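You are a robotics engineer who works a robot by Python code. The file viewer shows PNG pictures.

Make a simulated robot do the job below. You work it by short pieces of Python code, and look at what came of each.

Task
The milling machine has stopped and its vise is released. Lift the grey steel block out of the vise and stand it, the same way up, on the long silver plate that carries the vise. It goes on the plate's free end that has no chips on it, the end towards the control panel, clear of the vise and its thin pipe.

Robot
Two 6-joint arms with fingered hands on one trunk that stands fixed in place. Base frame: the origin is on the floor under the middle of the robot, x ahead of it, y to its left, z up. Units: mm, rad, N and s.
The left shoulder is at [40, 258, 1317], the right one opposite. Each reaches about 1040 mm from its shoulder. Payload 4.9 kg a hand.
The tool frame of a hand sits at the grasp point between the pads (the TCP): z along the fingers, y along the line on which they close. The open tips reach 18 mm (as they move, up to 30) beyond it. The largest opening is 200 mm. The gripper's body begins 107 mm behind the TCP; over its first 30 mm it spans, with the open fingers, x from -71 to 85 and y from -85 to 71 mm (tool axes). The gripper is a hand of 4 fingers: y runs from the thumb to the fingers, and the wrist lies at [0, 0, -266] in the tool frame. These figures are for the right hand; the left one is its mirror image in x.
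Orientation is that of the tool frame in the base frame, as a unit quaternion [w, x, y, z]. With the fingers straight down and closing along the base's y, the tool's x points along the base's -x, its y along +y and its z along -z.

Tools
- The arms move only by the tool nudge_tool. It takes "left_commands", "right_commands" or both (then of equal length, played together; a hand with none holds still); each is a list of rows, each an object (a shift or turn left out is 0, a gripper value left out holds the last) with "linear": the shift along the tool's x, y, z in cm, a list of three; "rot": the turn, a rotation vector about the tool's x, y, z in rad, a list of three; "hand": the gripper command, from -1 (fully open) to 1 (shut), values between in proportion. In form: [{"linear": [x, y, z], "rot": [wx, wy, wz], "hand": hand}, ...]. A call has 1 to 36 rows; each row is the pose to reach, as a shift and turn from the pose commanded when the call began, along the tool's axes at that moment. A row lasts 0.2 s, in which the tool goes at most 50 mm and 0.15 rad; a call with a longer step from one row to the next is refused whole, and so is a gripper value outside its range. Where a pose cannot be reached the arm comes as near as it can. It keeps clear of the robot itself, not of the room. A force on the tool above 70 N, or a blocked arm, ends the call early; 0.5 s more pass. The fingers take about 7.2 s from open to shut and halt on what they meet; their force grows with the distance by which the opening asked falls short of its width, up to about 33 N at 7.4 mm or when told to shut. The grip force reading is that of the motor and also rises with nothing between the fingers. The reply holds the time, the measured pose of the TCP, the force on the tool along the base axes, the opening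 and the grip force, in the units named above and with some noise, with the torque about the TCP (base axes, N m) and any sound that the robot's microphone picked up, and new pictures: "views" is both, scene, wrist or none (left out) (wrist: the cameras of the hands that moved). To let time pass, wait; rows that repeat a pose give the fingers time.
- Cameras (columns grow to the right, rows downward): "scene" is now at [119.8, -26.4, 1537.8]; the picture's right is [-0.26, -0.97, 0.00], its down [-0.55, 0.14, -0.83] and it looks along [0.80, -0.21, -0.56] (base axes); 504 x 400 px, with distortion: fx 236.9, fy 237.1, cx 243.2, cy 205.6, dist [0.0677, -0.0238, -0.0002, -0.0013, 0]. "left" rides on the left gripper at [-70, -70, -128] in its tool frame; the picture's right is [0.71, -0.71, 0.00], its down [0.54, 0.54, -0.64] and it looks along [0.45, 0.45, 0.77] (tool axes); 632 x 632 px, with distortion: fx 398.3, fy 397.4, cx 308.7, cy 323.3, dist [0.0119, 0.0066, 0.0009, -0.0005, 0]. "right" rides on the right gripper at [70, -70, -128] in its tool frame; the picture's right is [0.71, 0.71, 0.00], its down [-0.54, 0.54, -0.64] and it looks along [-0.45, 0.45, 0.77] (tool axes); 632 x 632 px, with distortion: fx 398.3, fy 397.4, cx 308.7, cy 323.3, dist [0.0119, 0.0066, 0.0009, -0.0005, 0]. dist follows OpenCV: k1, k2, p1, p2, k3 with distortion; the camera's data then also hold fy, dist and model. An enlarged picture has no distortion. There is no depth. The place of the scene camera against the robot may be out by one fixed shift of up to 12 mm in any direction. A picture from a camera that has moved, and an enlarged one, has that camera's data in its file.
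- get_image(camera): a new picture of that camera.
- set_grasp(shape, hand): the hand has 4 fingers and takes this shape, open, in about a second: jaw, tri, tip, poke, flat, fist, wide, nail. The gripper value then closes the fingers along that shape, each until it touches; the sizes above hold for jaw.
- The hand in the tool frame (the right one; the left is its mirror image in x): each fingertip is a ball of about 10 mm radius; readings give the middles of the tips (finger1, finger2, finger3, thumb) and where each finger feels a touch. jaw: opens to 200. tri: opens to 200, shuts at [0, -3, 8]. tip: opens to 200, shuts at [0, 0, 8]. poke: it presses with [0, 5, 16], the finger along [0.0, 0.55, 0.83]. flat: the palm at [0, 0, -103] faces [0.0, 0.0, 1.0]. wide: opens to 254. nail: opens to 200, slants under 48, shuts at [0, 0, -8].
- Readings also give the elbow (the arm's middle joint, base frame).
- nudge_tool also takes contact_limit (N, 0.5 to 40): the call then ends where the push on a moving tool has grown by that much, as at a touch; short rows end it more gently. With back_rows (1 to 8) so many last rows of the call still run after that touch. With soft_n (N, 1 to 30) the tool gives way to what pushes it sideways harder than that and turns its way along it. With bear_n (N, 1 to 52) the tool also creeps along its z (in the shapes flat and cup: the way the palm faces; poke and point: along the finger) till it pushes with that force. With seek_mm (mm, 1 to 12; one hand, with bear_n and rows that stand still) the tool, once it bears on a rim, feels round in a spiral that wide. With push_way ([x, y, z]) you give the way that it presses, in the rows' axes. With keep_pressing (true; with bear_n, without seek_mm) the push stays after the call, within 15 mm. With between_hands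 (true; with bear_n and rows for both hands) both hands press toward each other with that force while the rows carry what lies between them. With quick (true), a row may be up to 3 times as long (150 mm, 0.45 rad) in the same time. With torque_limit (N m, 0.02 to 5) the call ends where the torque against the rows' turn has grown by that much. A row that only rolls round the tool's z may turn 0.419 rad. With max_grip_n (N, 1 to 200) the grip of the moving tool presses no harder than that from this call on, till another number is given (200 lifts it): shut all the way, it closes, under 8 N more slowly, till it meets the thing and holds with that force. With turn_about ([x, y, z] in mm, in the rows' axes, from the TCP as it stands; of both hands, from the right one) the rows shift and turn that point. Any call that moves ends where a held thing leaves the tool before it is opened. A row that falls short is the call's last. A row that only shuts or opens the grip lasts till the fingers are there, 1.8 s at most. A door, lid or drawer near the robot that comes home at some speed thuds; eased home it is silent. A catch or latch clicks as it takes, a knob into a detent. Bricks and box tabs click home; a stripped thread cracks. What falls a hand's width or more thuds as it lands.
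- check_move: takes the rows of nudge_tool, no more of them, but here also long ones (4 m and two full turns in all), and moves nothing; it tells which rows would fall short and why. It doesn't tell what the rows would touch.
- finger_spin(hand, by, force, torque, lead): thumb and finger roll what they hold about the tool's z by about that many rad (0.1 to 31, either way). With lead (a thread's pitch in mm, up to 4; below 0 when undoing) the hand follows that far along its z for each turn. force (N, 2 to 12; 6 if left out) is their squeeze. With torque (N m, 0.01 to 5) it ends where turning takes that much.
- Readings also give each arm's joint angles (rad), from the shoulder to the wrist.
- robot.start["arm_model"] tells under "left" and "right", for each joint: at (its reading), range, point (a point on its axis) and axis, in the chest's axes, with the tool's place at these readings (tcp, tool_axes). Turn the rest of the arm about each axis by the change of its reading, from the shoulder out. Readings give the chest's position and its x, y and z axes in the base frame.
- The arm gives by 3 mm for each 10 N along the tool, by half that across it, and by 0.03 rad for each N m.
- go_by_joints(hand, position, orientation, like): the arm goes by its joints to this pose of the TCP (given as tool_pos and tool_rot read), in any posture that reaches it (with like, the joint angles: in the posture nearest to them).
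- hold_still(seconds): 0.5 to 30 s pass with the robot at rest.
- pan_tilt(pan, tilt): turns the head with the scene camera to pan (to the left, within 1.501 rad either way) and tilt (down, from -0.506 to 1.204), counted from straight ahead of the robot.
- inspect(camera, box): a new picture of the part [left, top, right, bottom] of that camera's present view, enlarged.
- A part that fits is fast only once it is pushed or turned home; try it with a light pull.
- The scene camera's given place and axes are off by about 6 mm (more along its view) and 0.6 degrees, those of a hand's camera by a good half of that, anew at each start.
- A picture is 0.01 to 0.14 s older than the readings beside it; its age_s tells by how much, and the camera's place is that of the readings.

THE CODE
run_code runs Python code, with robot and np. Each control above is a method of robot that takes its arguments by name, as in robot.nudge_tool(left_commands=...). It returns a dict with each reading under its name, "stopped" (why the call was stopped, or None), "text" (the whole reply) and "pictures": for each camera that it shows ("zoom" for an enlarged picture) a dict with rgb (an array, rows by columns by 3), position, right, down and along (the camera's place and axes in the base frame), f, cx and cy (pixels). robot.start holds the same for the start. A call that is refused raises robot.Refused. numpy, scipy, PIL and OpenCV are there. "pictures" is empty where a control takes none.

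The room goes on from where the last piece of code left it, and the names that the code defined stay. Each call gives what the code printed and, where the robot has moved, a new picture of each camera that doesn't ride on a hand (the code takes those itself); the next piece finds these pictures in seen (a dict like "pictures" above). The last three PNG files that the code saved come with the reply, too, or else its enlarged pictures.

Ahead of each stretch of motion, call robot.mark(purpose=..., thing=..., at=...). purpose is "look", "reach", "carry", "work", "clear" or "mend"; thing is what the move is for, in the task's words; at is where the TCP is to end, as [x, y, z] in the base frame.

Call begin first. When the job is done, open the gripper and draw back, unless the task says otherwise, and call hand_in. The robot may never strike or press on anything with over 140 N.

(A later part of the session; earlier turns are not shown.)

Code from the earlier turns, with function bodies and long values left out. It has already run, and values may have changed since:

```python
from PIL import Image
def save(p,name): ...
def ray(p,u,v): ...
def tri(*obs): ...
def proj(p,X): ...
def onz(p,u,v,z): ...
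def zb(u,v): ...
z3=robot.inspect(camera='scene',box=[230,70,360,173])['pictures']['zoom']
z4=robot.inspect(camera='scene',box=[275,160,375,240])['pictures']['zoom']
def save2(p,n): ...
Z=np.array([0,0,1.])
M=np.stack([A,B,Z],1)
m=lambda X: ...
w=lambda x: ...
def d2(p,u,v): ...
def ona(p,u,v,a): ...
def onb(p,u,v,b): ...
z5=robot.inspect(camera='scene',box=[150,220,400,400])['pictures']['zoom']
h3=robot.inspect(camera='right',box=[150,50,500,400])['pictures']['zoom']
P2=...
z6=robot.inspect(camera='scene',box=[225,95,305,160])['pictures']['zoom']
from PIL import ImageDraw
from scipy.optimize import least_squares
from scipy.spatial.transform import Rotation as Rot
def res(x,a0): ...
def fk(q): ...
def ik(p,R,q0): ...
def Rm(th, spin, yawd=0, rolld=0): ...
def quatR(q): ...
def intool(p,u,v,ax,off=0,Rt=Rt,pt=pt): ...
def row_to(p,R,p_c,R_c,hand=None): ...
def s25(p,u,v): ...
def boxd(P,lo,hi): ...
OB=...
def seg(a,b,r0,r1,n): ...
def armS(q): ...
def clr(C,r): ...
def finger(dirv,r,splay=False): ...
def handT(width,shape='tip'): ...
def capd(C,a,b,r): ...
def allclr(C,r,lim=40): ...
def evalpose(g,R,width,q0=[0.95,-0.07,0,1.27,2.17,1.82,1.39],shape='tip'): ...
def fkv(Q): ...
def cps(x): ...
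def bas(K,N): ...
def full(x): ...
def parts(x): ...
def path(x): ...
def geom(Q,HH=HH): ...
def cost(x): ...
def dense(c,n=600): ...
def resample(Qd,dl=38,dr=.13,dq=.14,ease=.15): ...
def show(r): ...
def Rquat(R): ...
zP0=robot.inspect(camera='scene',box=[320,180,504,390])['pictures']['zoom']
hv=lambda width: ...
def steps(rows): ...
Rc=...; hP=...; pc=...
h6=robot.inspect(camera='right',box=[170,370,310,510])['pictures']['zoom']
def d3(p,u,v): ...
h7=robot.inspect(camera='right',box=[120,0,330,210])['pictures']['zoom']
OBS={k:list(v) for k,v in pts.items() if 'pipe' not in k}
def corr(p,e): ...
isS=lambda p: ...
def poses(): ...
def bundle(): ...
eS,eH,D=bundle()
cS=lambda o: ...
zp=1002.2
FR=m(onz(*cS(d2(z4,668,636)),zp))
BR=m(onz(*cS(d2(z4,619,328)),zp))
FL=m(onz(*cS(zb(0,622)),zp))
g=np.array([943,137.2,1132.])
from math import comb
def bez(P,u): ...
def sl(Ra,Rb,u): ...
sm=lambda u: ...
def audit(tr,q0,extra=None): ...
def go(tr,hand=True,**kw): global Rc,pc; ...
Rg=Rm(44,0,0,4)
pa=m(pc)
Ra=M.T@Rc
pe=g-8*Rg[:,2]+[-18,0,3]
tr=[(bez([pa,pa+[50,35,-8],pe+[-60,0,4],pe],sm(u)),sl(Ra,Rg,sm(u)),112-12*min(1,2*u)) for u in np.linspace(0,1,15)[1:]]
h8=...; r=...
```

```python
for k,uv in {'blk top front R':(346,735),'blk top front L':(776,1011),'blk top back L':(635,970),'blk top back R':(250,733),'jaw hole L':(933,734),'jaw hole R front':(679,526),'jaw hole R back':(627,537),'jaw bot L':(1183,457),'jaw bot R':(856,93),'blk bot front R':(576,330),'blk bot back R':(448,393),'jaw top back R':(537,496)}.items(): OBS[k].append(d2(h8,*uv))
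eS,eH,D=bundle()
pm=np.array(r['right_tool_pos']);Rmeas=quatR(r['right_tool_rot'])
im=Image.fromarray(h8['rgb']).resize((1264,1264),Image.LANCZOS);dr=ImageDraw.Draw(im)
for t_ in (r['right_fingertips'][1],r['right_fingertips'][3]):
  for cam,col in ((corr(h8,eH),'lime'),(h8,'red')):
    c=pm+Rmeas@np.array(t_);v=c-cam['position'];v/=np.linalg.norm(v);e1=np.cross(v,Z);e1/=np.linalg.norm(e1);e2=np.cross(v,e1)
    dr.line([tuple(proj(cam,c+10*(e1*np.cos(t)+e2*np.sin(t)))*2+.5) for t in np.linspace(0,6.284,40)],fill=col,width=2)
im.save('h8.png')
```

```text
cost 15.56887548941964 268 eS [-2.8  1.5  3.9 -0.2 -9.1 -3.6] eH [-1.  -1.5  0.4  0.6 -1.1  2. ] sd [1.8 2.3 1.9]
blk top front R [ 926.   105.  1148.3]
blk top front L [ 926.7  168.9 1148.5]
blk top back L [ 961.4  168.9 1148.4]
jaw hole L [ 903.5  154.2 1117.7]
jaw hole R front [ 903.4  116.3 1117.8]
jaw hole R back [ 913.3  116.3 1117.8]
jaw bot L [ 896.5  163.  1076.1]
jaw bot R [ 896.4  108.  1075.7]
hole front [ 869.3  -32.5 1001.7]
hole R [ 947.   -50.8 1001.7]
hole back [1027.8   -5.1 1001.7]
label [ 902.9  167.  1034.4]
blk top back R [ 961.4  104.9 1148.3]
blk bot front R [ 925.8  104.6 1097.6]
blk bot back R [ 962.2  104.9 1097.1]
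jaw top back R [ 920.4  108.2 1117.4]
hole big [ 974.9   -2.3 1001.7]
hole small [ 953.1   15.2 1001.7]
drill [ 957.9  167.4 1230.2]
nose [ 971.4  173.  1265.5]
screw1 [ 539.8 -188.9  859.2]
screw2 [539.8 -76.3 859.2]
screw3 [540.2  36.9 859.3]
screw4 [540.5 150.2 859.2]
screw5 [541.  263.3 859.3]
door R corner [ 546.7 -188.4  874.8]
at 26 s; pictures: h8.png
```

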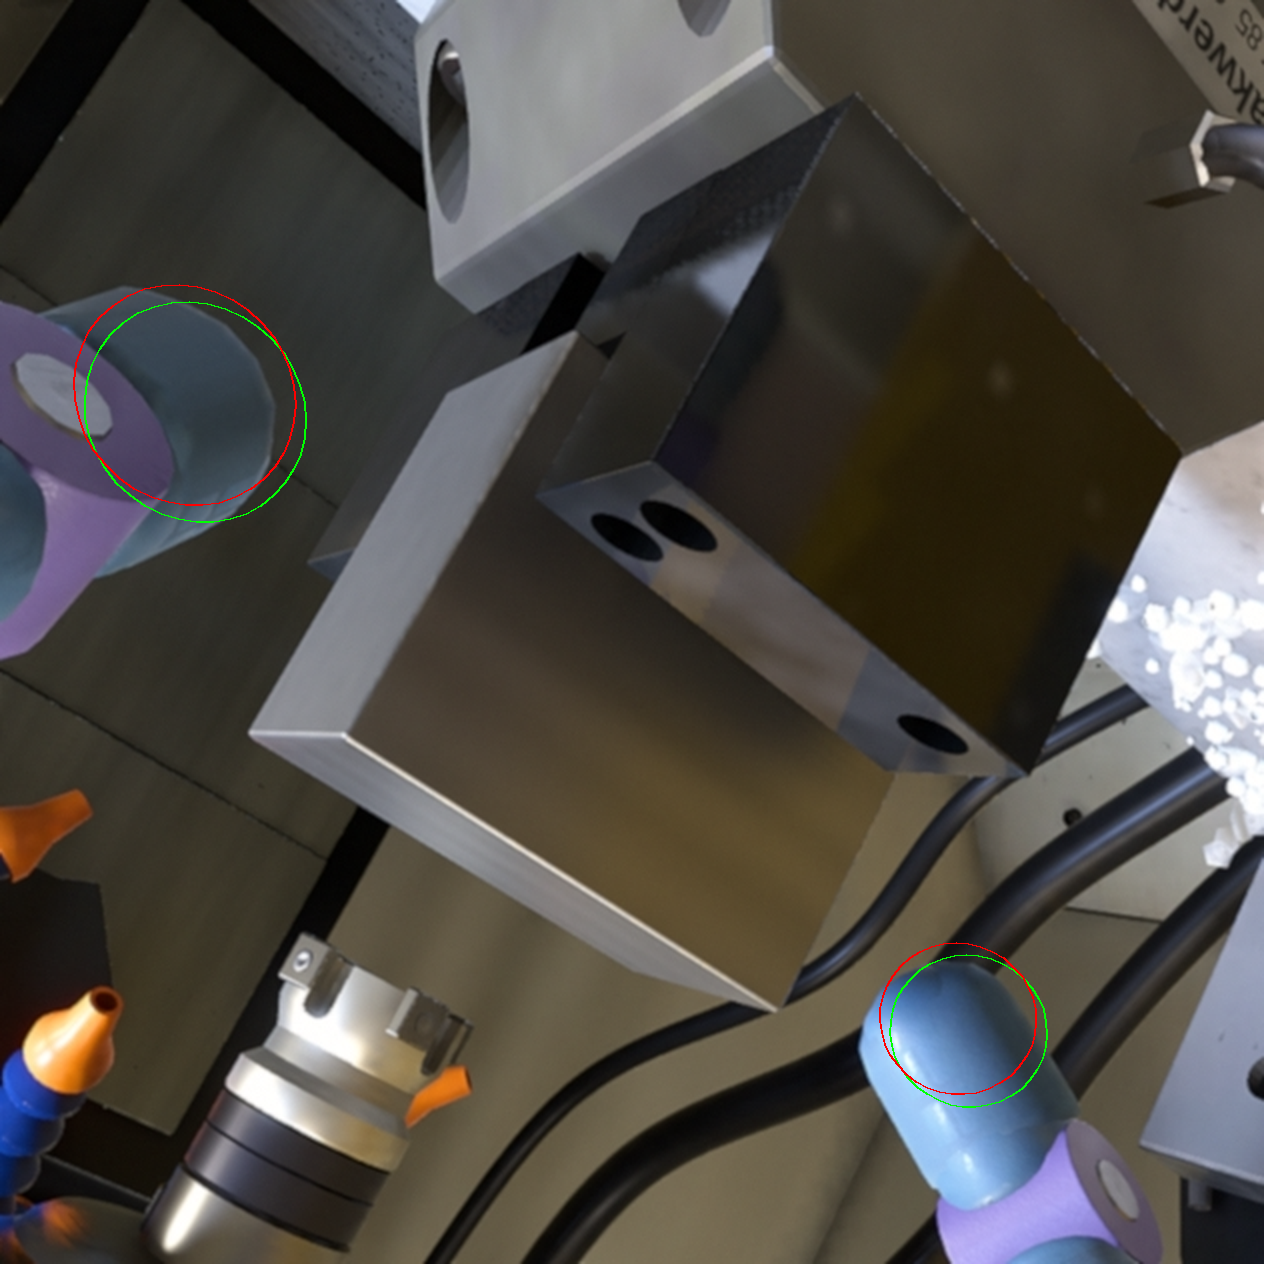

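```python
g=np.array([944.3,137.3,1132.5]);pg=g-8*Rg[:,2]
tr=[(pe+(pg-pe)*sm(u),Rg,100-20*u) for u in np.linspace(0,1,5)[1:]]+[(pg,Rg,0)]
robot.mark(purpose='reach',thing='grey steel block',at=w(pg).tolist())
r=go(tr,views='wrist');print(pg);print('\n'.join(l for l in r['text'].split('\n') if not l.startswith('left')))
hC=r['pictures']['right']
def blockcorners(c,Rb=np.eye(3)):
    return np.array([[sx*17.6,sy*32,sz*25.5] for sx in(-1,1) for sy in(-1,1) for sz in(-1,1)])@Rb.T+c
def overlay(cam,c,Rb=np.eye(3),name='ov.png'):
    im=Image.fromarray(cam['rgb']);im=im.resize((im.width*2,im.height*2),Image.LANCZOS);dr=ImageDraw.Draw(im);cc=corr(cam,eS if isS(cam) else eH)
    for X in blockcorners(c,Rb):
        q=proj(cc,w(X))*2+.5;dr.ellipse([q[0]-4,q[1]-4,q[0]+4,q[1]+4],outline='lime')
    im.save(name)
cb=np.array([943.9,136.9,1122.9])
h9=robot.inspect(camera='right',box=[140,90,480,430])['pictures']['zoom'];overlay(h9,cb)
pm0=m(r['right_tool_pos']);Rm0=M.T@quatR(r['right_tool_rot'])
```

```text
stopped None t 29.0 tcp [ 897.9 -310.5 1136.8] m [ 940.3  135.9 1136.8] q [0.984, -0.044, 0.0, 1.15, 2.299, 1.663, 1.527] F [2.1, -1.9, 0.3] M [-0.06, 0.03, 0.02] w 60.7 gf 32.5
[ 938.5  136.9 1138. ]
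t: 29.0
right_tool_pos: [897.9, -310.5, 1136.8]
right_tool_rot: [0.386, 0.227, 0.892, -0.063]
right_wrist_force: [2.1, -1.9, 0.3]
right_moment: [-0.06, 0.03, 0.02]
right_grip_width: 60.7
right_grasp_force: 32.5
right_shape: tip
right_fingertips: [[131.6, -0.6, -2.4], [0.5, 39.3, 8.7], [-132.5, 0.0, -2.8], [0.5, -39.0, 6.3]]
right_touch: [-, [0.3, 32.5, 7.1], -, [-0.2, -32.9, 8.6]]
right_joint angles: [0.984, -0.044, 0.0, 1.15, 2.299, 1.663, 1.527]
right_elbow: [368.3, -241.9, 1139.7]
right joints allow a turn about the tool's z of: [1.396, -4.538]
chest position: [-0.0, 0.0, 1317.1]
chest axes: [[1.0, 0.0, -0.0001], [0.0, 1.0, 0.0001], [0.0001, -0.0001, 1.0]]
head pan, tilt: [-0.552, 0.45]
at 29 s; pictures: scene, ov.png
```

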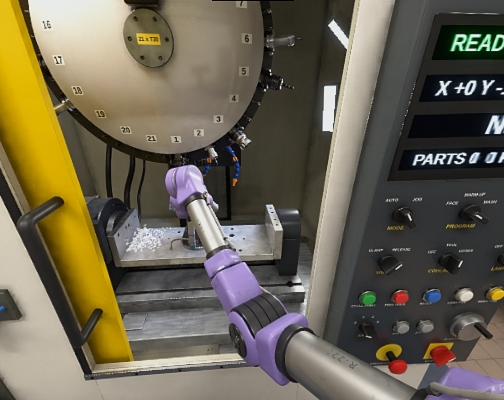

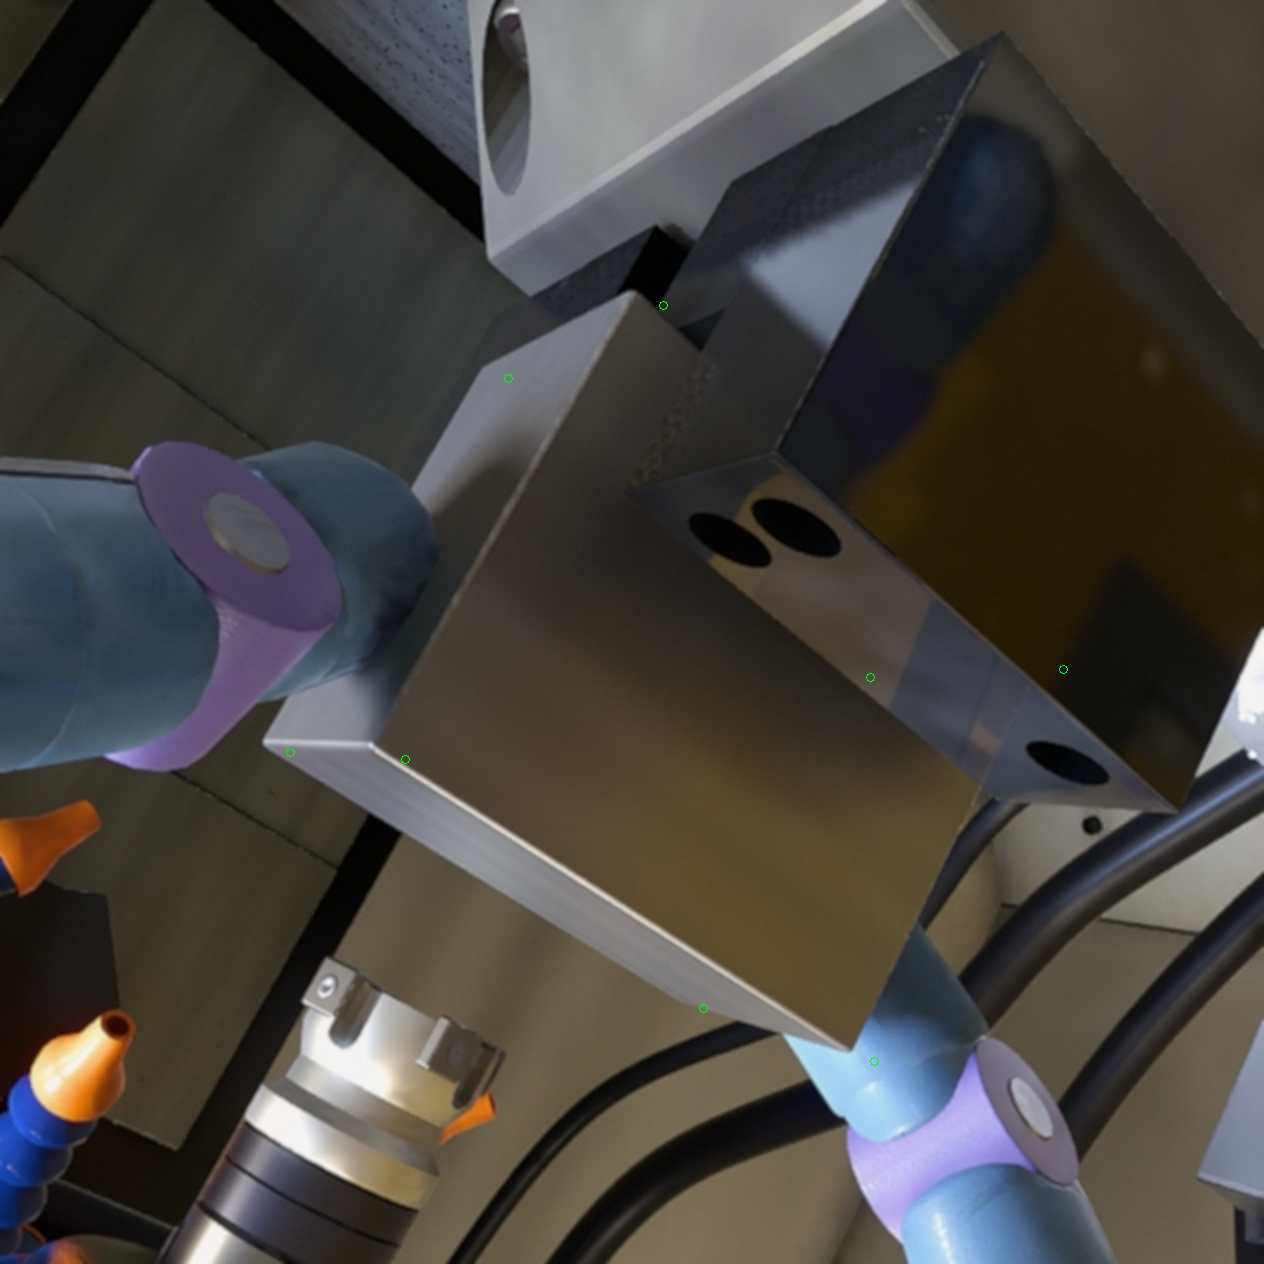

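```python
def finger(dirv,r,splay=False):
    b=np.array([50.,-112]);t=(np.array([146.,-13]) if r>48 else np.array([131.6,-2.4])) if splay else np.array([r,8.])
    d=t-b;L=np.linalg.norm(d);n=np.array([d[1],-d[0]])/L
    bul=np.sqrt(max(136**2-L**2,0))*0.42
    k=[b,b+d*.47+n*bul,b+d*.82+n*bul*.65,t]
    k=[np.array([dirv[0]*x[0],dirv[1]*x[0],x[1]]) for x in k]
    return seg(k[0],k[1],13,14,6)+seg(k[1],k[2],14,13,5)[1:]+seg(k[2],k[3],13,10,4)[1:]
pl=pg+[0,-6,36]
tr=[(bez([pg,pg+[0,0,22],pl],sm(u)),Rg,0) for u in np.linspace(0,1,8)[1:]]
audit(tr,r['right_joint angles'])
robot.mark(purpose='carry',thing='grey steel block',at=w(pl).tolist())
r=go(tr,hand=False,views='wrist');print(r['right_fingertips'],r['right_touch'])
pm1=m(r['right_tool_pos']);Rm1=M.T@quatR(r['right_tool_rot'])
cb0=cb+[0,-3,0];rel=Rm0.T@(cb0-pm0)
h10=robot.inspect(camera='right',box=[140,90,480,430])['pictures']['zoom'];overlay(h10,pm1+Rm1@rel,Rm1@Rm0.T);save(r['pictures']['right'],'hL.png')
print(np.degrees(Rot.from_matrix(Rm1@Rm0.T).as_rotvec()),pm1+Rm1@rel)
```

```text
{'nut': 15, 'jawB': 18, 'nose': 18, 'drill': 20, 'jawF': 21, 'pipeL1': 28, 'pipeL2': 34, 'plate': 36}
stopped None t 30.8 tcp [ 894.1 -313.9 1173.5] m [ 938.5  131.1 1173.5] q [1.031, -0.035, 0.0, 1.161, 2.281, 1.738, 1.475] F [0.9, 0.5, -9.2] M [0.02, 0.02, -0.02] w 60.4 gf 32.7
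[[115.3, -0.5, 6.8], [2.0, 39.0, 8.1], [-116.1, 0.0, 6.2], [0.5, -39.0, 6.3]] [None, [0.8, 31.9, 6.8], None, [-0.3, -33.7, 8.1]]
[ 0.1  0.3 -0.2] [ 942.   129.2 1159.6]
at 31 s; pictures: scene, ov.png, hL.png
```

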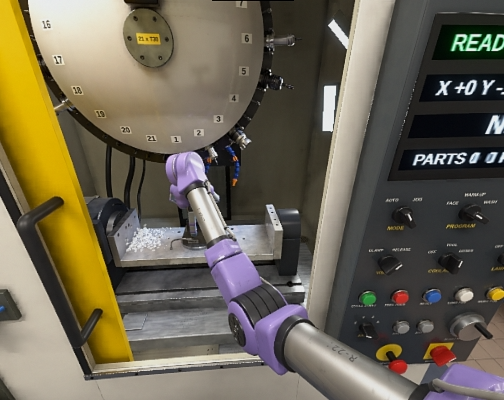

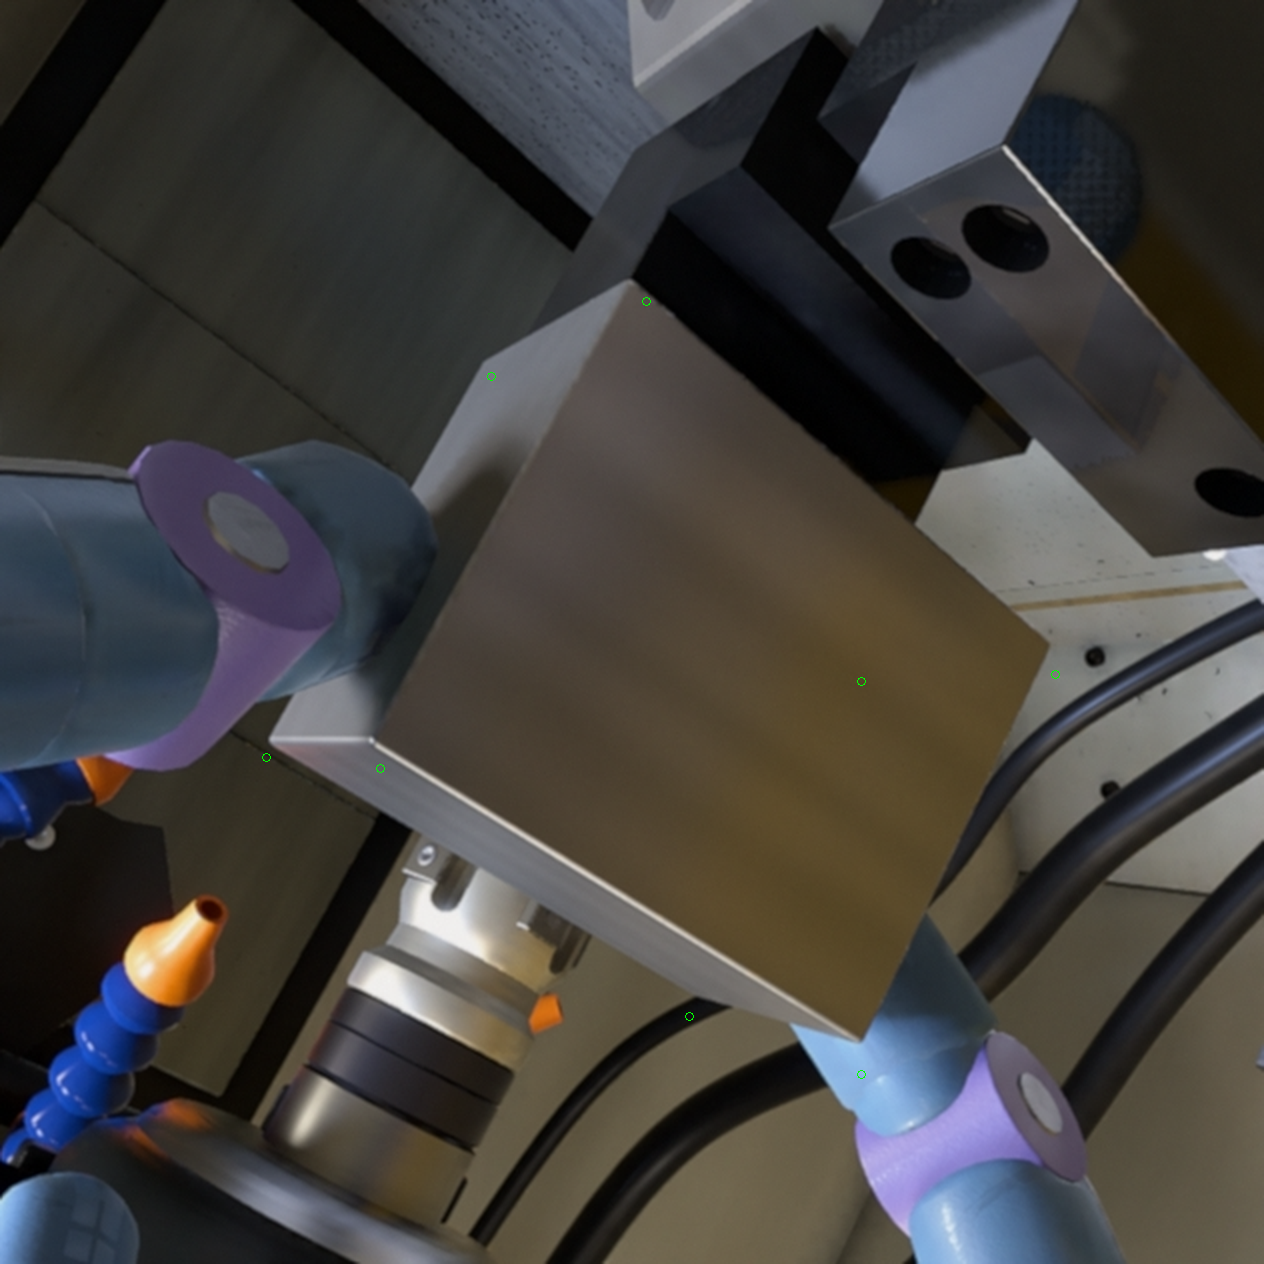

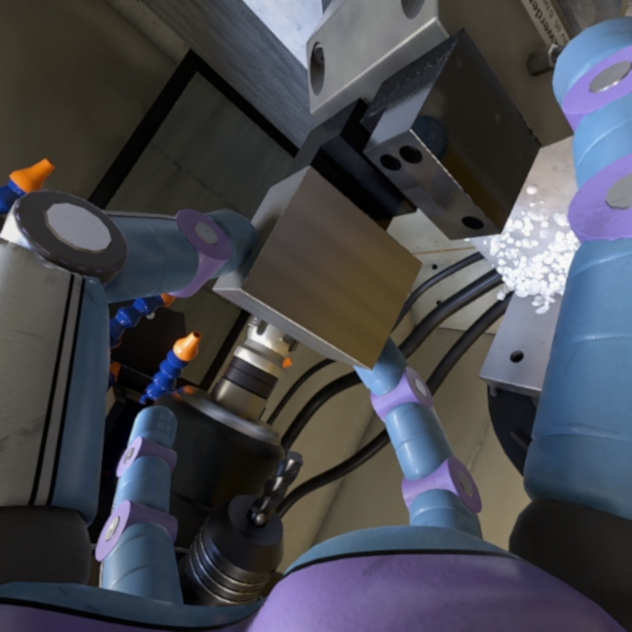

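```python
def fitblock(cam,obs,c0,R0_=np.eye(3)):
    cc=corr(cam,eH)
    def f(x):
        R_=Rot.from_rotvec(x[3:]).as_matrix()@R0_
        return np.concatenate([proj(cc,w(x[:3]+R_@(np.array(k)*[17.5,31.9,25.4])))*2+.5-uv for k,uv in obs.items()])
    s=least_squares(f,np.r_[c0,0,0,0]);print('blk',s.x[:3],np.degrees(s.x[3:]),np.abs(s.fun).max());return s.x[:3],Rot.from_rotvec(s.x[3:]).as_matrix()@R0_
fitblock(h8,{(-1,-1,1):(346,735),(-1,1,1):(776,1011),(1,-1,1):(250,733),(-1,-1,-1):(576,330),(1,-1,-1):(448,393)},cb)
fitblock(h9,{(-1,-1,1):(373,744),(-1,1,1):(850,1051),(1,-1,1):(263,742),(-1,-1,-1):(632,289),(1,-1,-1):(484,367)},cb)
cB,RB1=fitblock(h10,{(-1,-1,1):(372,739),(-1,1,1):(860,1041),(1,-1,1):(268,739),(-1,-1,-1):(630,279),(1,-1,-1):(485,361),(-1,1,-1):(1050,645)},cb+[0,0,36])
def finger(dirv,r,splay=False):
    b=np.array([50.,-112]);t=(np.array([146.,-13]) if r>52 else np.array([112,7.5])) if splay else np.array([r,8.])
    d=t-b;L=np.linalg.norm(d);n=np.array([d[1],-d[0]])/L
    bul=np.sqrt(max(137**2-L**2,0))*0.42
    k=[b,b+d*.47+n*bul,b+d*.82+n*bul*.65,t]
    k=[np.array([dirv[0]*x[0],dirv[1]*x[0],x[1]]) for x in k]
    return seg(k[0],k[1],13,14,6)+seg(k[1],k[2],14,13,5)[1:]+seg(k[2],k[3],13,10,4)[1:]
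rel=Rm1.T@(cB-pm1);Rrel=Rm1.T@RB1;print(rel)
for yw in (-22,-25):
    Rp=Rot.from_euler('z',yw,degrees=True).as_matrix()@Rrel.T
    for a_ in (882,887):
        for dz in (0,15,35):
            pp=np.array([a_,-62,1001.7+25.4+dz])-Rp@rel
            print(yw,a_,dz,*evalpose(pp+8*Rp[:,2],Rp,80 if dz==0 else 64))
```

```text
blk [ 943.8  136.5 1123. ] [-0.  -0.1 -0.4] 1.2858930805480213
blk [ 944.3  133.6 1123.4] [ 0.  -0.1  0.2] 0.8262714609763862
blk [ 943.7  128.  1157. ] [-0.6  0.3  1.2] 0.9826214769159378
[ 8.  -4.2 15.1]
-22 882 0 [0.6, 0.14, 0.0, 1.57, 2.13, 1.88, 1.71] 0.0 hand {'plate': 19, 'endwall': 23, 'pipeR2': 37} arm {'wallR': 53, 'panel': 63}
-22 882 15 [0.62, 0.14, 0.0, 1.58, 2.12, 1.92, 1.68] 0.0 hand {'plate': 15, 'endwall': 28} arm {'wallR': 52, 'panel': 62}
-22 882 35 [0.65, 0.14, 0.0, 1.59, 2.09, 1.97, 1.64] 0.0 hand {'plate': 15, 'endwall': 28} arm {'wallR': 53, 'panel': 62}
-22 887 0 [0.61, 0.15, 0.0, 1.55, 2.14, 1.87, 1.72] 0.0 hand {'plate': 15, 'endwall': 23, 'pipeR2': 38} arm {'wallR': 51, 'panel': 62}
-22 887 15 [0.63, 0.15, 0.0, 1.56, 2.13, 1.91, 1.69] 0.0 hand {'plate': 10, 'endwall': 27} arm {'wallR': 51, 'panel': 61}
-22 887 35 [0.66, 0.15, 0.0, 1.57, 2.1, 1.95, 1.65] 0.0 hand {'plate': 10, 'endwall': 27} arm {'wallR': 51, 'panel': 61}
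-25 882 0 [0.62, 0.12, 0.0, 1.54, 2.07, 1.9, 1.74] 0.0 hand {'plate': 18, 'endwall': 25, 'pipeR2': 38} arm {'wallR': 61}
-25 882 15 [0.64, 0.12, 0.0, 1.55, 2.06, 1.94, 1.71] 0.0 hand {'plate': 13, 'endwall': 30} arm {'wallR': 61, 'panel': 70}
-25 882 35 [0.67, 0.12, 0.0, 1.56, 2.03, 1.98, 1.67] 0.0 hand {'plate': 13, 'endwall': 30} arm {'wallR': 60, 'panel': 70}
-25 887 0 [0.63, 0.12, 0.0, 1.52, 2.08, 1.89, 1.75] 0.0 hand {'plate': 13, 'endwall': 25} arm {'wallR': 59, 'panel': 69}
-25 887 15 [0.65, 0.13, 0.0, 1.53, 2.07, 1.92, 1.72] 0.0 hand {'plate': 8, 'endwall': 30} arm {'wallR': 59, 'panel': 69}
-25 887 35 [0.68, 0.13, 0.0, 1.54, 2.04, 1.97, 1.68] 0.0 hand {'plate': 8, 'endwall': 30} arm {'wallR': 58, 'panel': 69}
at 31 s; pictures: none, as the robot has not moved
```

```python
Rp=Rot.from_euler('z',-22,degrees=True).as_matrix()@Rrel.T
zc=1001.7+25.4
ph=np.array([884,-63,zc+8])-Rp@rel
us=np.linspace(0,1,19)[1:]
tr=[(bez([pl,pl+[-35,-110,6],ph+[-8,0,115],ph+[-8,0,45],ph],sm(u)),sl(Rg,Rp,sm(min(1,u*1.3))),0) for u in us]
mn=audit(tr,r['right_joint angles'])
G=np.array([[x,y,z] for x in(-17.6,0,17.6) for y in(-32,-16,0,16,32) for z in(-25.4,0,25.4)])
o={}
for p_,R_,_ in tr:
    for k_,v in allclr(G@(R_@Rrel).T+p_+R_@rel,0).items(): o[k_]=min(o.get(k_,99),v)
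print('block',o)
if mn>=12:
    robot.mark(purpose='carry',thing='grey steel block',at=w(ph-[0,0,8]).tolist())
    r=go(tr,hand=False,views='wrist');print(r['right_fingertips'],r['right_touch'])
    pm2=m(r['right_tool_pos']);Rm2=M.T@quatR(r['right_tool_rot'])
    h11=robot.inspect(camera='right',box=[140,90,480,430])['pictures']['zoom'];overlay(h11,pm2+Rm2@rel,Rm2@Rrel);save(r['pictures']['right'],'hL.png');print(pm2+Rm2@rel)
```

```text
{'plate': 14, 'jawF': 19, 'nut': 20, 'tool2': 21, 'visetop': 25, 'nose': 26, 'endwall': 27, 'pipeL1': 33, 'drill': 34, 'arm wallR': 51, 'arm panel': 61}
block {'jawF': 15, 'jawB': 15, 'plate': 8}
stopped None t 34.7 tcp [ 755.6 -455.5 1051.1] m [ 880.4  -58.2 1051.1] q [0.614, 0.148, 0.0, 1.569, 2.135, 1.902, 1.696] F [0.1, 0.9, -10.0] M [0.04, 0.04, 0.01] w 60.9 gf 33.5
[[115.3, -0.5, 6.8], [1.2, 39.7, 8.2], [-116.1, 0.0, 6.2], [0.5, -39.0, 6.3]] [None, [0.4, 32.0, 7.2], None, [0.1, -32.6, 7.9]]
[ 883.9  -63.  1034.6]
at 35 s; pictures: scene, ov.png, hL.png
```

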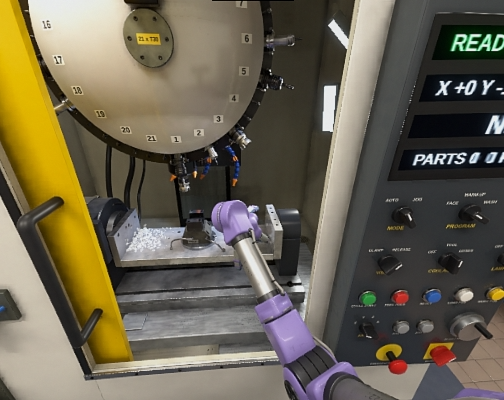

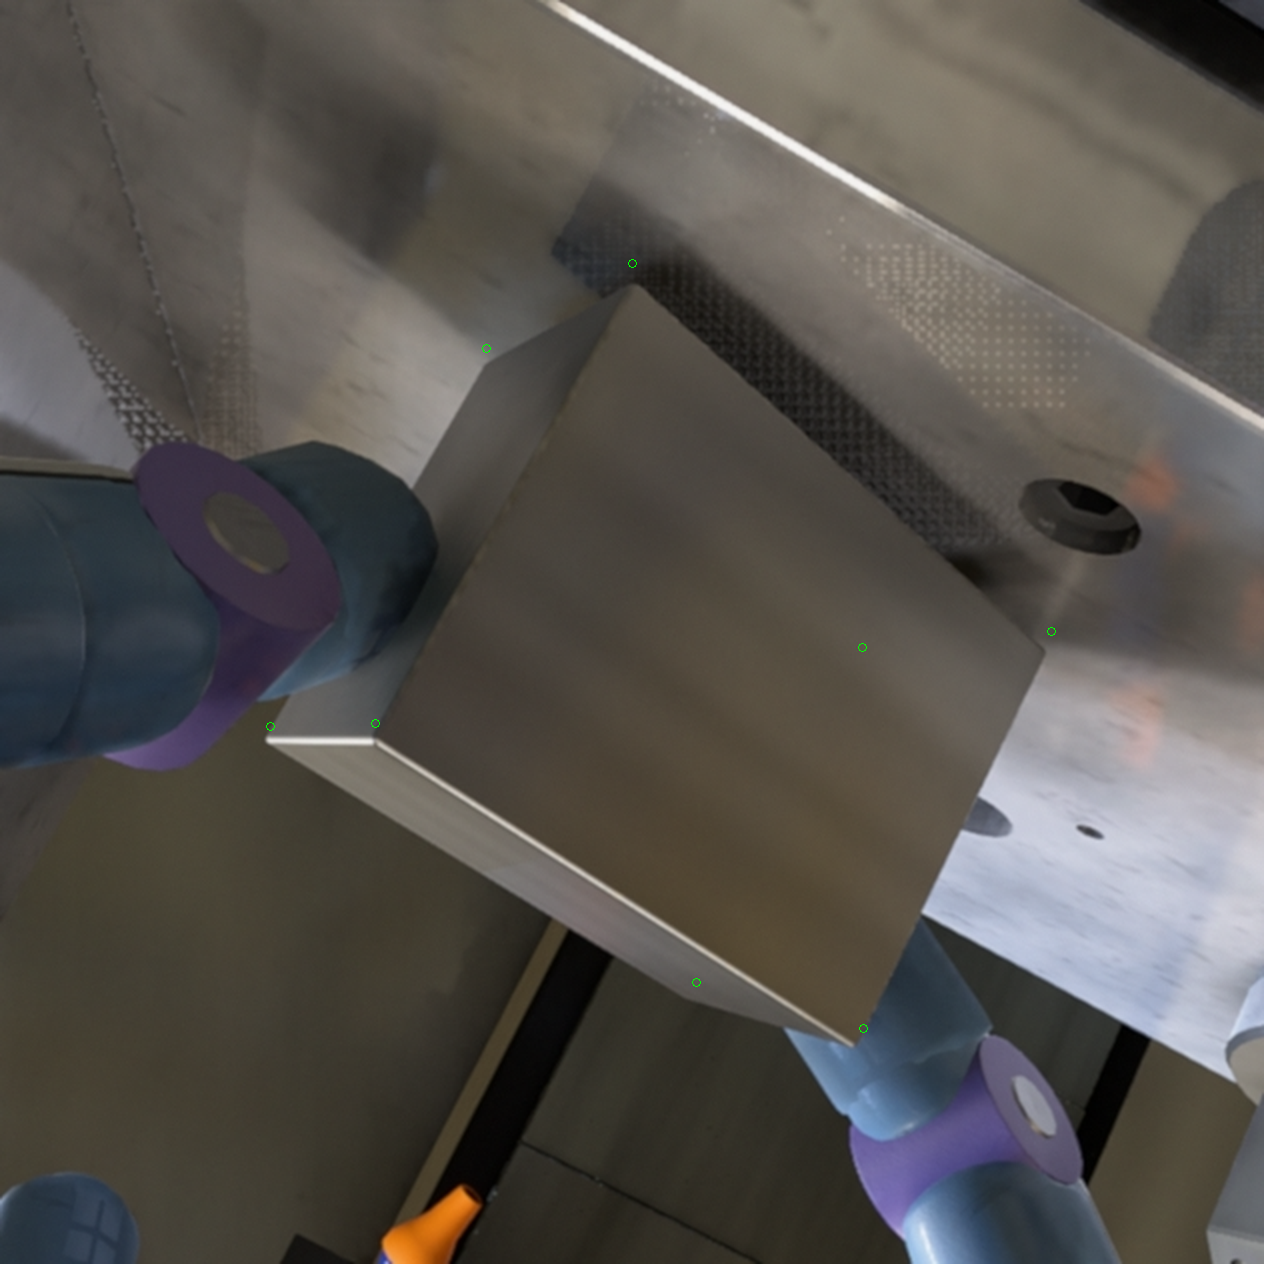

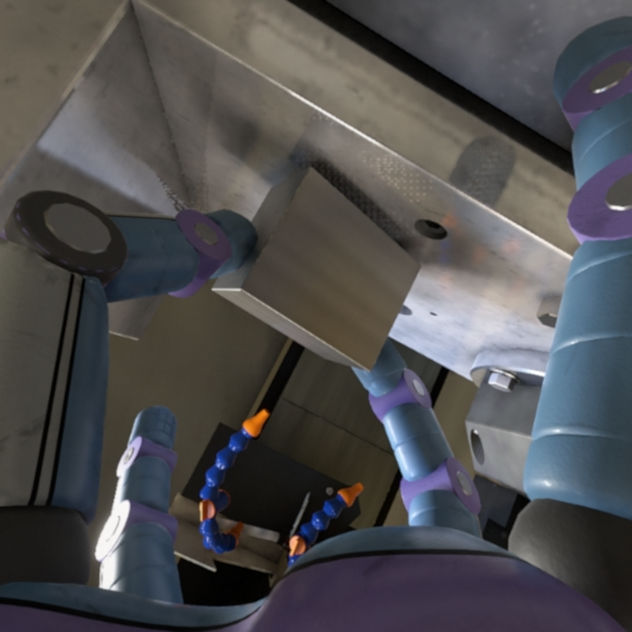

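```python
tr=[(ph+[min(3,1.5*(i+1)),0,-d],Rp,0) for i,d in enumerate([2,4,5.5,6.7,7.7,8.6,9.5,10.4,11.3,12.2,13.1,14])]
robot.mark(purpose='carry',thing='grey steel block',at=w(ph+[3,0,-9]).tolist())
r=go(tr,hand=False,contact_limit=7,views='wrist');print('\n'.join(l for l in r['text'].split('\n') if not l.startswith('left')))
pm2=m(r['right_tool_pos']);Rm2=M.T@quatR(r['right_tool_rot']);print(pm2+Rm2@rel)
h12=robot.inspect(camera='right',box=[140,90,480,430])['pictures']['zoom'];overlay(h12,pm2+Rm2@rel,Rm2@Rrel)
```

```text
stopped stopped in row 11 (right hand): the force on the tool changed by as much as was asked; the commanded pose now lies on the row's line, as far along as the tool got t 37.4 tcp [ 758.5 -456.7 1042.7] m [ 883.5  -57.9 1042.7] q [0.609, 0.147, 0.0, 1.555, 2.142, 1.878, 1.71] F [1.0, 1.0, -6.2] M [-0.04, 0.11, 0.03] w 60.3 gf 33.0
t: 37.4
right_tool_pos: [758.5, -456.7, 1042.7]
right_tool_rot: [0.365, 0.404, 0.828, -0.136]
right_wrist_force: [1.0, 1.0, -6.2]
right_moment: [-0.04, 0.11, 0.03]
right_grip_width: 60.3
right_grasp_force: 33.0
right_shape: tip
right_fingertips: [[115.3, -0.5, 6.8], [-1.1, 39.4, 8.5], [-116.1, 0.0, 6.2], [0.5, -39.0, 6.3]]
right_touch: [-, [0.0, 32.5, 7.0], -, [-0.1, -32.7, 8.2]]
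right_joint angles: [0.609, 0.147, 0.0, 1.555, 2.142, 1.878, 1.71]
right_elbow: [278.7, -312.6, 1034.0]
right joints allow a turn about the tool's z of: [1.222, -4.712]
chest position: [0.1, 0.0, 1317.1]
chest axes: [[1.0, 0.0, -0.0002], [0.0, 1.0, 0.0001], [0.0002, -0.0001, 1.0]]
head pan, tilt: [-0.552, 0.45]
stopped in row 11 (right hand): the force on the tool changed by as much as was asked; the commanded pose now lies on the row's line, as far along as the tool got
[ 887.1  -62.8 1026.2]
at 37 s; pictures: scene, ov.png
```

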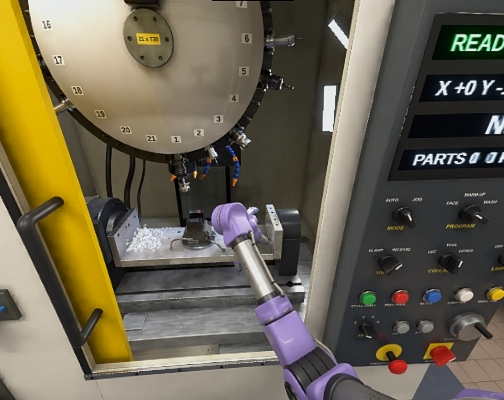

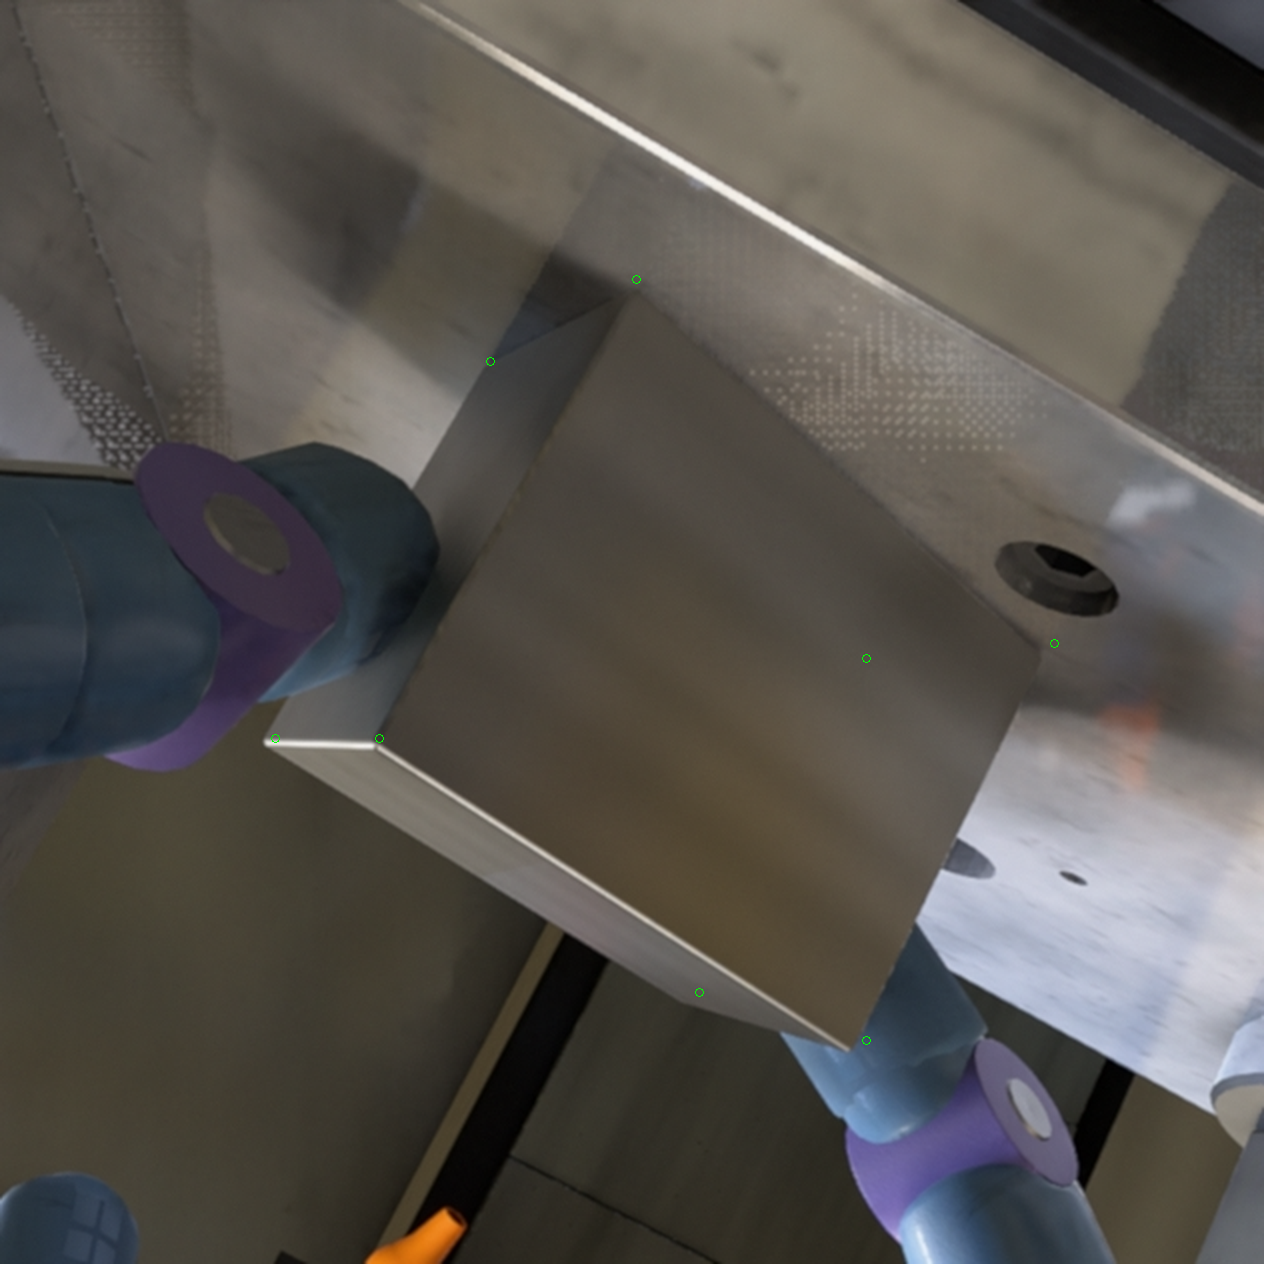

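```python
ps=m(pc);Rs=M.T@Rc
pend=np.array([700,25,1165.]);Rend=Rm(40,0,-10,0)
us=np.linspace(0,1,19)[1:]
tr=[(bez([ps,ps+[-45,18,45],pend+[60,-25,-20],pend],sm(u)),sl(Rs,Rend,sm(u)),88 if u<.36 else 200) for u in us]
mn=audit([(a,b,min(200,88+5.6*max(0,i-5))) for i,(a,b,c) in enumerate(tr)],r['right_joint angles'])
print(np.round(ik(w(pend),M@Rend,r['right_joint angles'])[0],2).tolist())
cF=pm2+Rm2@rel;RF=Rm2@Rrel
print([round((boxd((handT(88)[0]@b.T+a-cF)@RF,[-17.6,-32,-25.4],[17.6,32,25.4])-handT(88)[1]).min()) for a,b,c in tr])
robot.mark(purpose='clear',thing='grey steel block',at=w(pend).tolist())
r=robot.nudge_tool(right_commands=[{'hand':hv(88)}]);show(r);print(r['right_fingertips'],r.get('right_touch'))
if r['right_grip_width']>80 and mn>=12:
    r=go(tr,views='wrist');print(r['text'][-300:]);hE=r['pictures']['right'];save(hE,'hE.png')
    zE=robot.inspect(camera='scene',box=[160,185,300,296])['pictures']['zoom'];save2(zE,'zE.png')
```

```text
Traceback (most recent call last):
  File "code36", line 5, in <module>
    mn=audit([(a,b,min(200,88+5.6*max(0,i-5))) for i,(a,b,c) in enumerate(tr)],r['right_joint angles'])
  File "code29", line 10, in audit
    H,hr_=handT(max(wd,64));q,e=ik(w(p_),M@R_,q);assert e<.5
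                                                        ^^^^
AssertionError
at 37 s; pictures: none, as the robot has not moved
```

```python
def mk(pend,Rend):
    return [(bez([ps,ps+[-45,18,45],pend+[60,-25,-20],pend],sm(u)),sl(Rs,Rend,sm(u)),88 if u<.36 else 200) for u in us]
for pend,Rend in [(np.array([710,20,1150.]),Rm(40,0,2,0)),(np.array([730,0,1140.]),Rm(40,0,-5,2)),(np.array([720,60,1150.]),Rm(40,0,8,0))]:
    q,e=ik(w(pend),M@Rend,r['right_joint angles']);print(np.round(q,2).tolist(),round(e,1))
    if e<.5:
        tr=mk(pend,Rend);audit([(a,b,min(200,88+5.6*max(0,i-5))) for i,(a,b,c) in enumerate(tr)],r['right_joint angles'])
        cF=pm2+Rm2@rel;RF=Rm2@Rrel
        print([round((boxd((handT(88)[0]@b.T+a-cF)@RF,[-17.6,-32,-25.4],[17.6,32,25.4])-handT(88)[1]).min()) for a,b,c in tr])
```

```text
[0.43, -0.21, 0.0, 2.17, 1.87, 2.13, 0.95] 0.0
{'endwall': 19, 'plate': 23, 'pipeR2': 37, 'table': 39, 'arm wallR': 51, 'arm panel': 61}
[8, 8, 8, 8, 11, 21, 34, 50, 67, 84, 101, 116, 131, 143, 153, 160, 165, 167]
[0.44, -0.14, 0.0, 2.12, 1.87, 2.13, 1.11] 0.0
{'endwall': 19, 'plate': 23, 'pipeR2': 37, 'table': 39, 'arm wallR': 51, 'arm panel': 62}
[8, 8, 9, 9, 11, 19, 31, 44, 57, 71, 85, 98, 111, 122, 131, 138, 143, 144]
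[0.46, -0.25, 0.0, 2.11, 1.96, 2.07, 0.93] 0.0
{'endwall': 19, 'plate': 23, 'pipeR2': 36, 'table': 39, 'arm wallR': 51, 'arm panel': 61}
[8, 8, 8, 6, 7, 17, 31, 48, 66, 84, 101, 117, 131, 144, 154, 161, 166, 168]
at 37 s; pictures: none, as the robot has not moved
```

```python
pend,Rend=np.array([710,20,1150.]),Rm(40,0,2,0);tr=mk(pend,Rend)
robot.mark(purpose='clear',thing='grey steel block',at=w(pend).tolist())
r=robot.nudge_tool(right_commands=[{'hand':hv(88)}]);show(r);print(r['right_fingertips'],r.get('right_touch'))
if r['right_grip_width']>80:
    r=go(tr,views='wrist');print(r['text'][-300:]);hE=r['pictures']['right'];save(hE,'hE.png')
    zE=robot.inspect(camera='scene',box=[160,185,300,296])['pictures']['zoom'];save2(zE,'zE.png')
```

```text
stopped None t 39.4 tcp [ 758.3 -456.7 1042.9] m [ 883.3  -58.  1042.9] q [0.609, 0.147, 0.0, 1.555, 2.143, 1.878, 1.712] F [-1.0, 0.5, 0.1] M [0.0, 0.01, 0.0] w 90.0 gf 0.0
[[145.2, 0.4, -12.3], [-0.3, 53.9, 8.9], [-143.9, -0.4, -11.5], [0.3, -54.2, 7.6]] None
stopped None t 43.1 tcp [ 643.8 -312.5 1147. ] m [ 715.4   17.6 1147. ] q [0.436, -0.195, 0.0, 2.159, 1.881, 2.124, 0.988] F [0.9, 0.1, -1.6] M [0.02, 0.01, -0.01] w 198.3 gf 0.1
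rm can: row 17 (row 17: the arm would meet the robot's body; short by 4.0 mm and 0.017 rad)
right joints allow a turn about the tool's z of: [1.92, -3.84]
chest position: [-0.1, -0.1, 1317.1]
chest axes: [[1.0, 0.0, -0.0001], [0.0, 1.0, 0.0001], [0.0001, -0.0001, 1.0]]
head pan, tilt: [-0.552, 0.45]
at 43 s; pictures: scene, hE.png, zE.png
```

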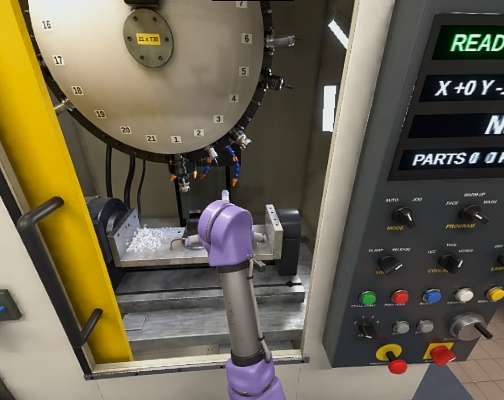

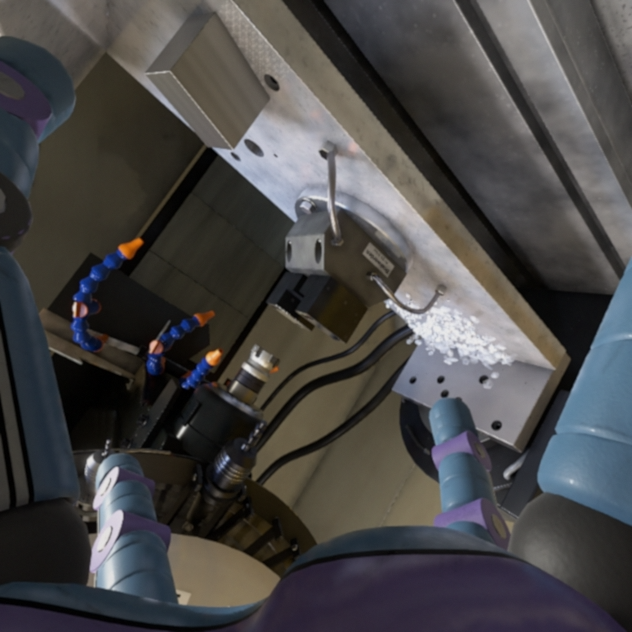

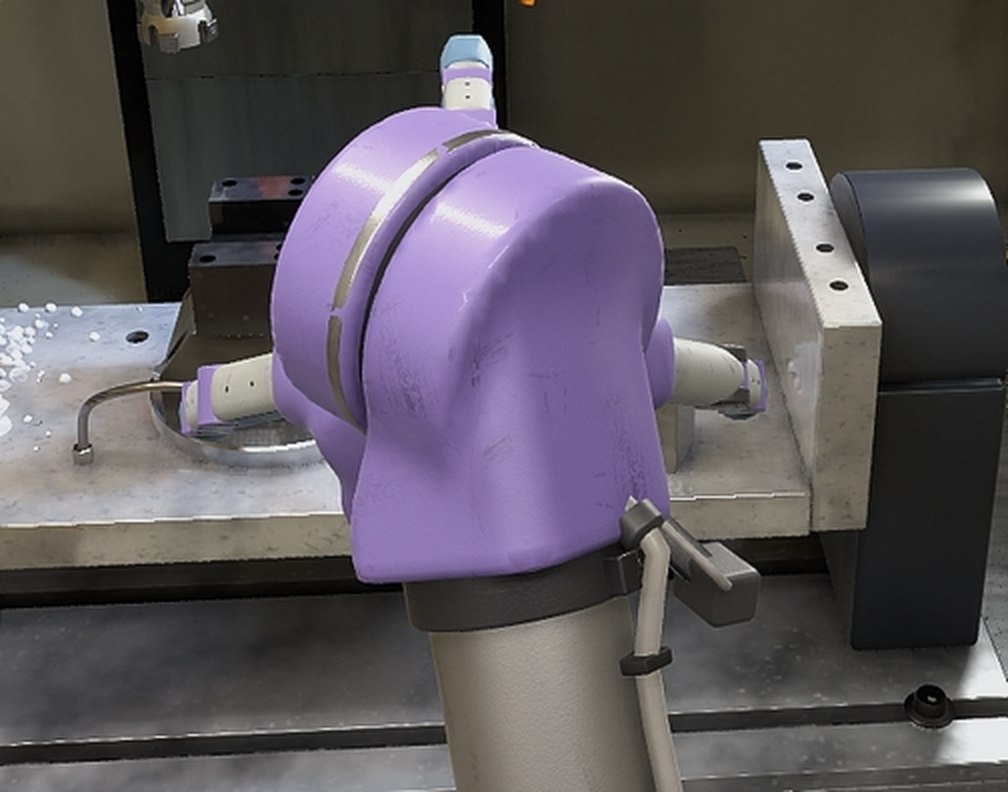

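```python
h13=robot.inspect(camera='right',box=[130,0,350,220])['pictures']['zoom']
def up(u,v):
    o,d=ray(hE,u,v);return proj(h13,o+300*d)*2+.5
c_,R_=fitblock(h13,{(-1,-1,1):up(170,70),(-1,1,1):up(233,149),(1,-1,1):up(146,72),(-1,-1,-1):up(216,12),(-1,1,-1):up(270,97)},cF,RF)
K_=blockcorners(c_,R_);print('tilt',np.degrees(np.arccos(R_[2,2])),K_.min(0),K_.max(0),allclr(G@R_.T+c_,0,150))
overlay(h13,c_,R_)
zP1=robot.inspect(camera='scene',box=[320,180,504,390])['pictures']['zoom']
Image.fromarray(np.hstack([zP0['rgb'],zP1['rgb']])).save('panel.png')
```

```text
blk [ 889.9  -63.1 1026.4] [ 0.6  0.5 -0.8] 4.1103147822836945
tilt 0.8927973401924099 [ 861.   -99.5 1000.5] [ 918.8  -26.6 1052.2] {'plate': -1, 'pipeR2': 51, 'endwall': 52, 'pipeR1': 84, 'tail': 84, 'table': 101, 'visebody': 103, 'visetop': 124, 'jawF': 137}
at 43 s; pictures: ov.png, panel.png
```

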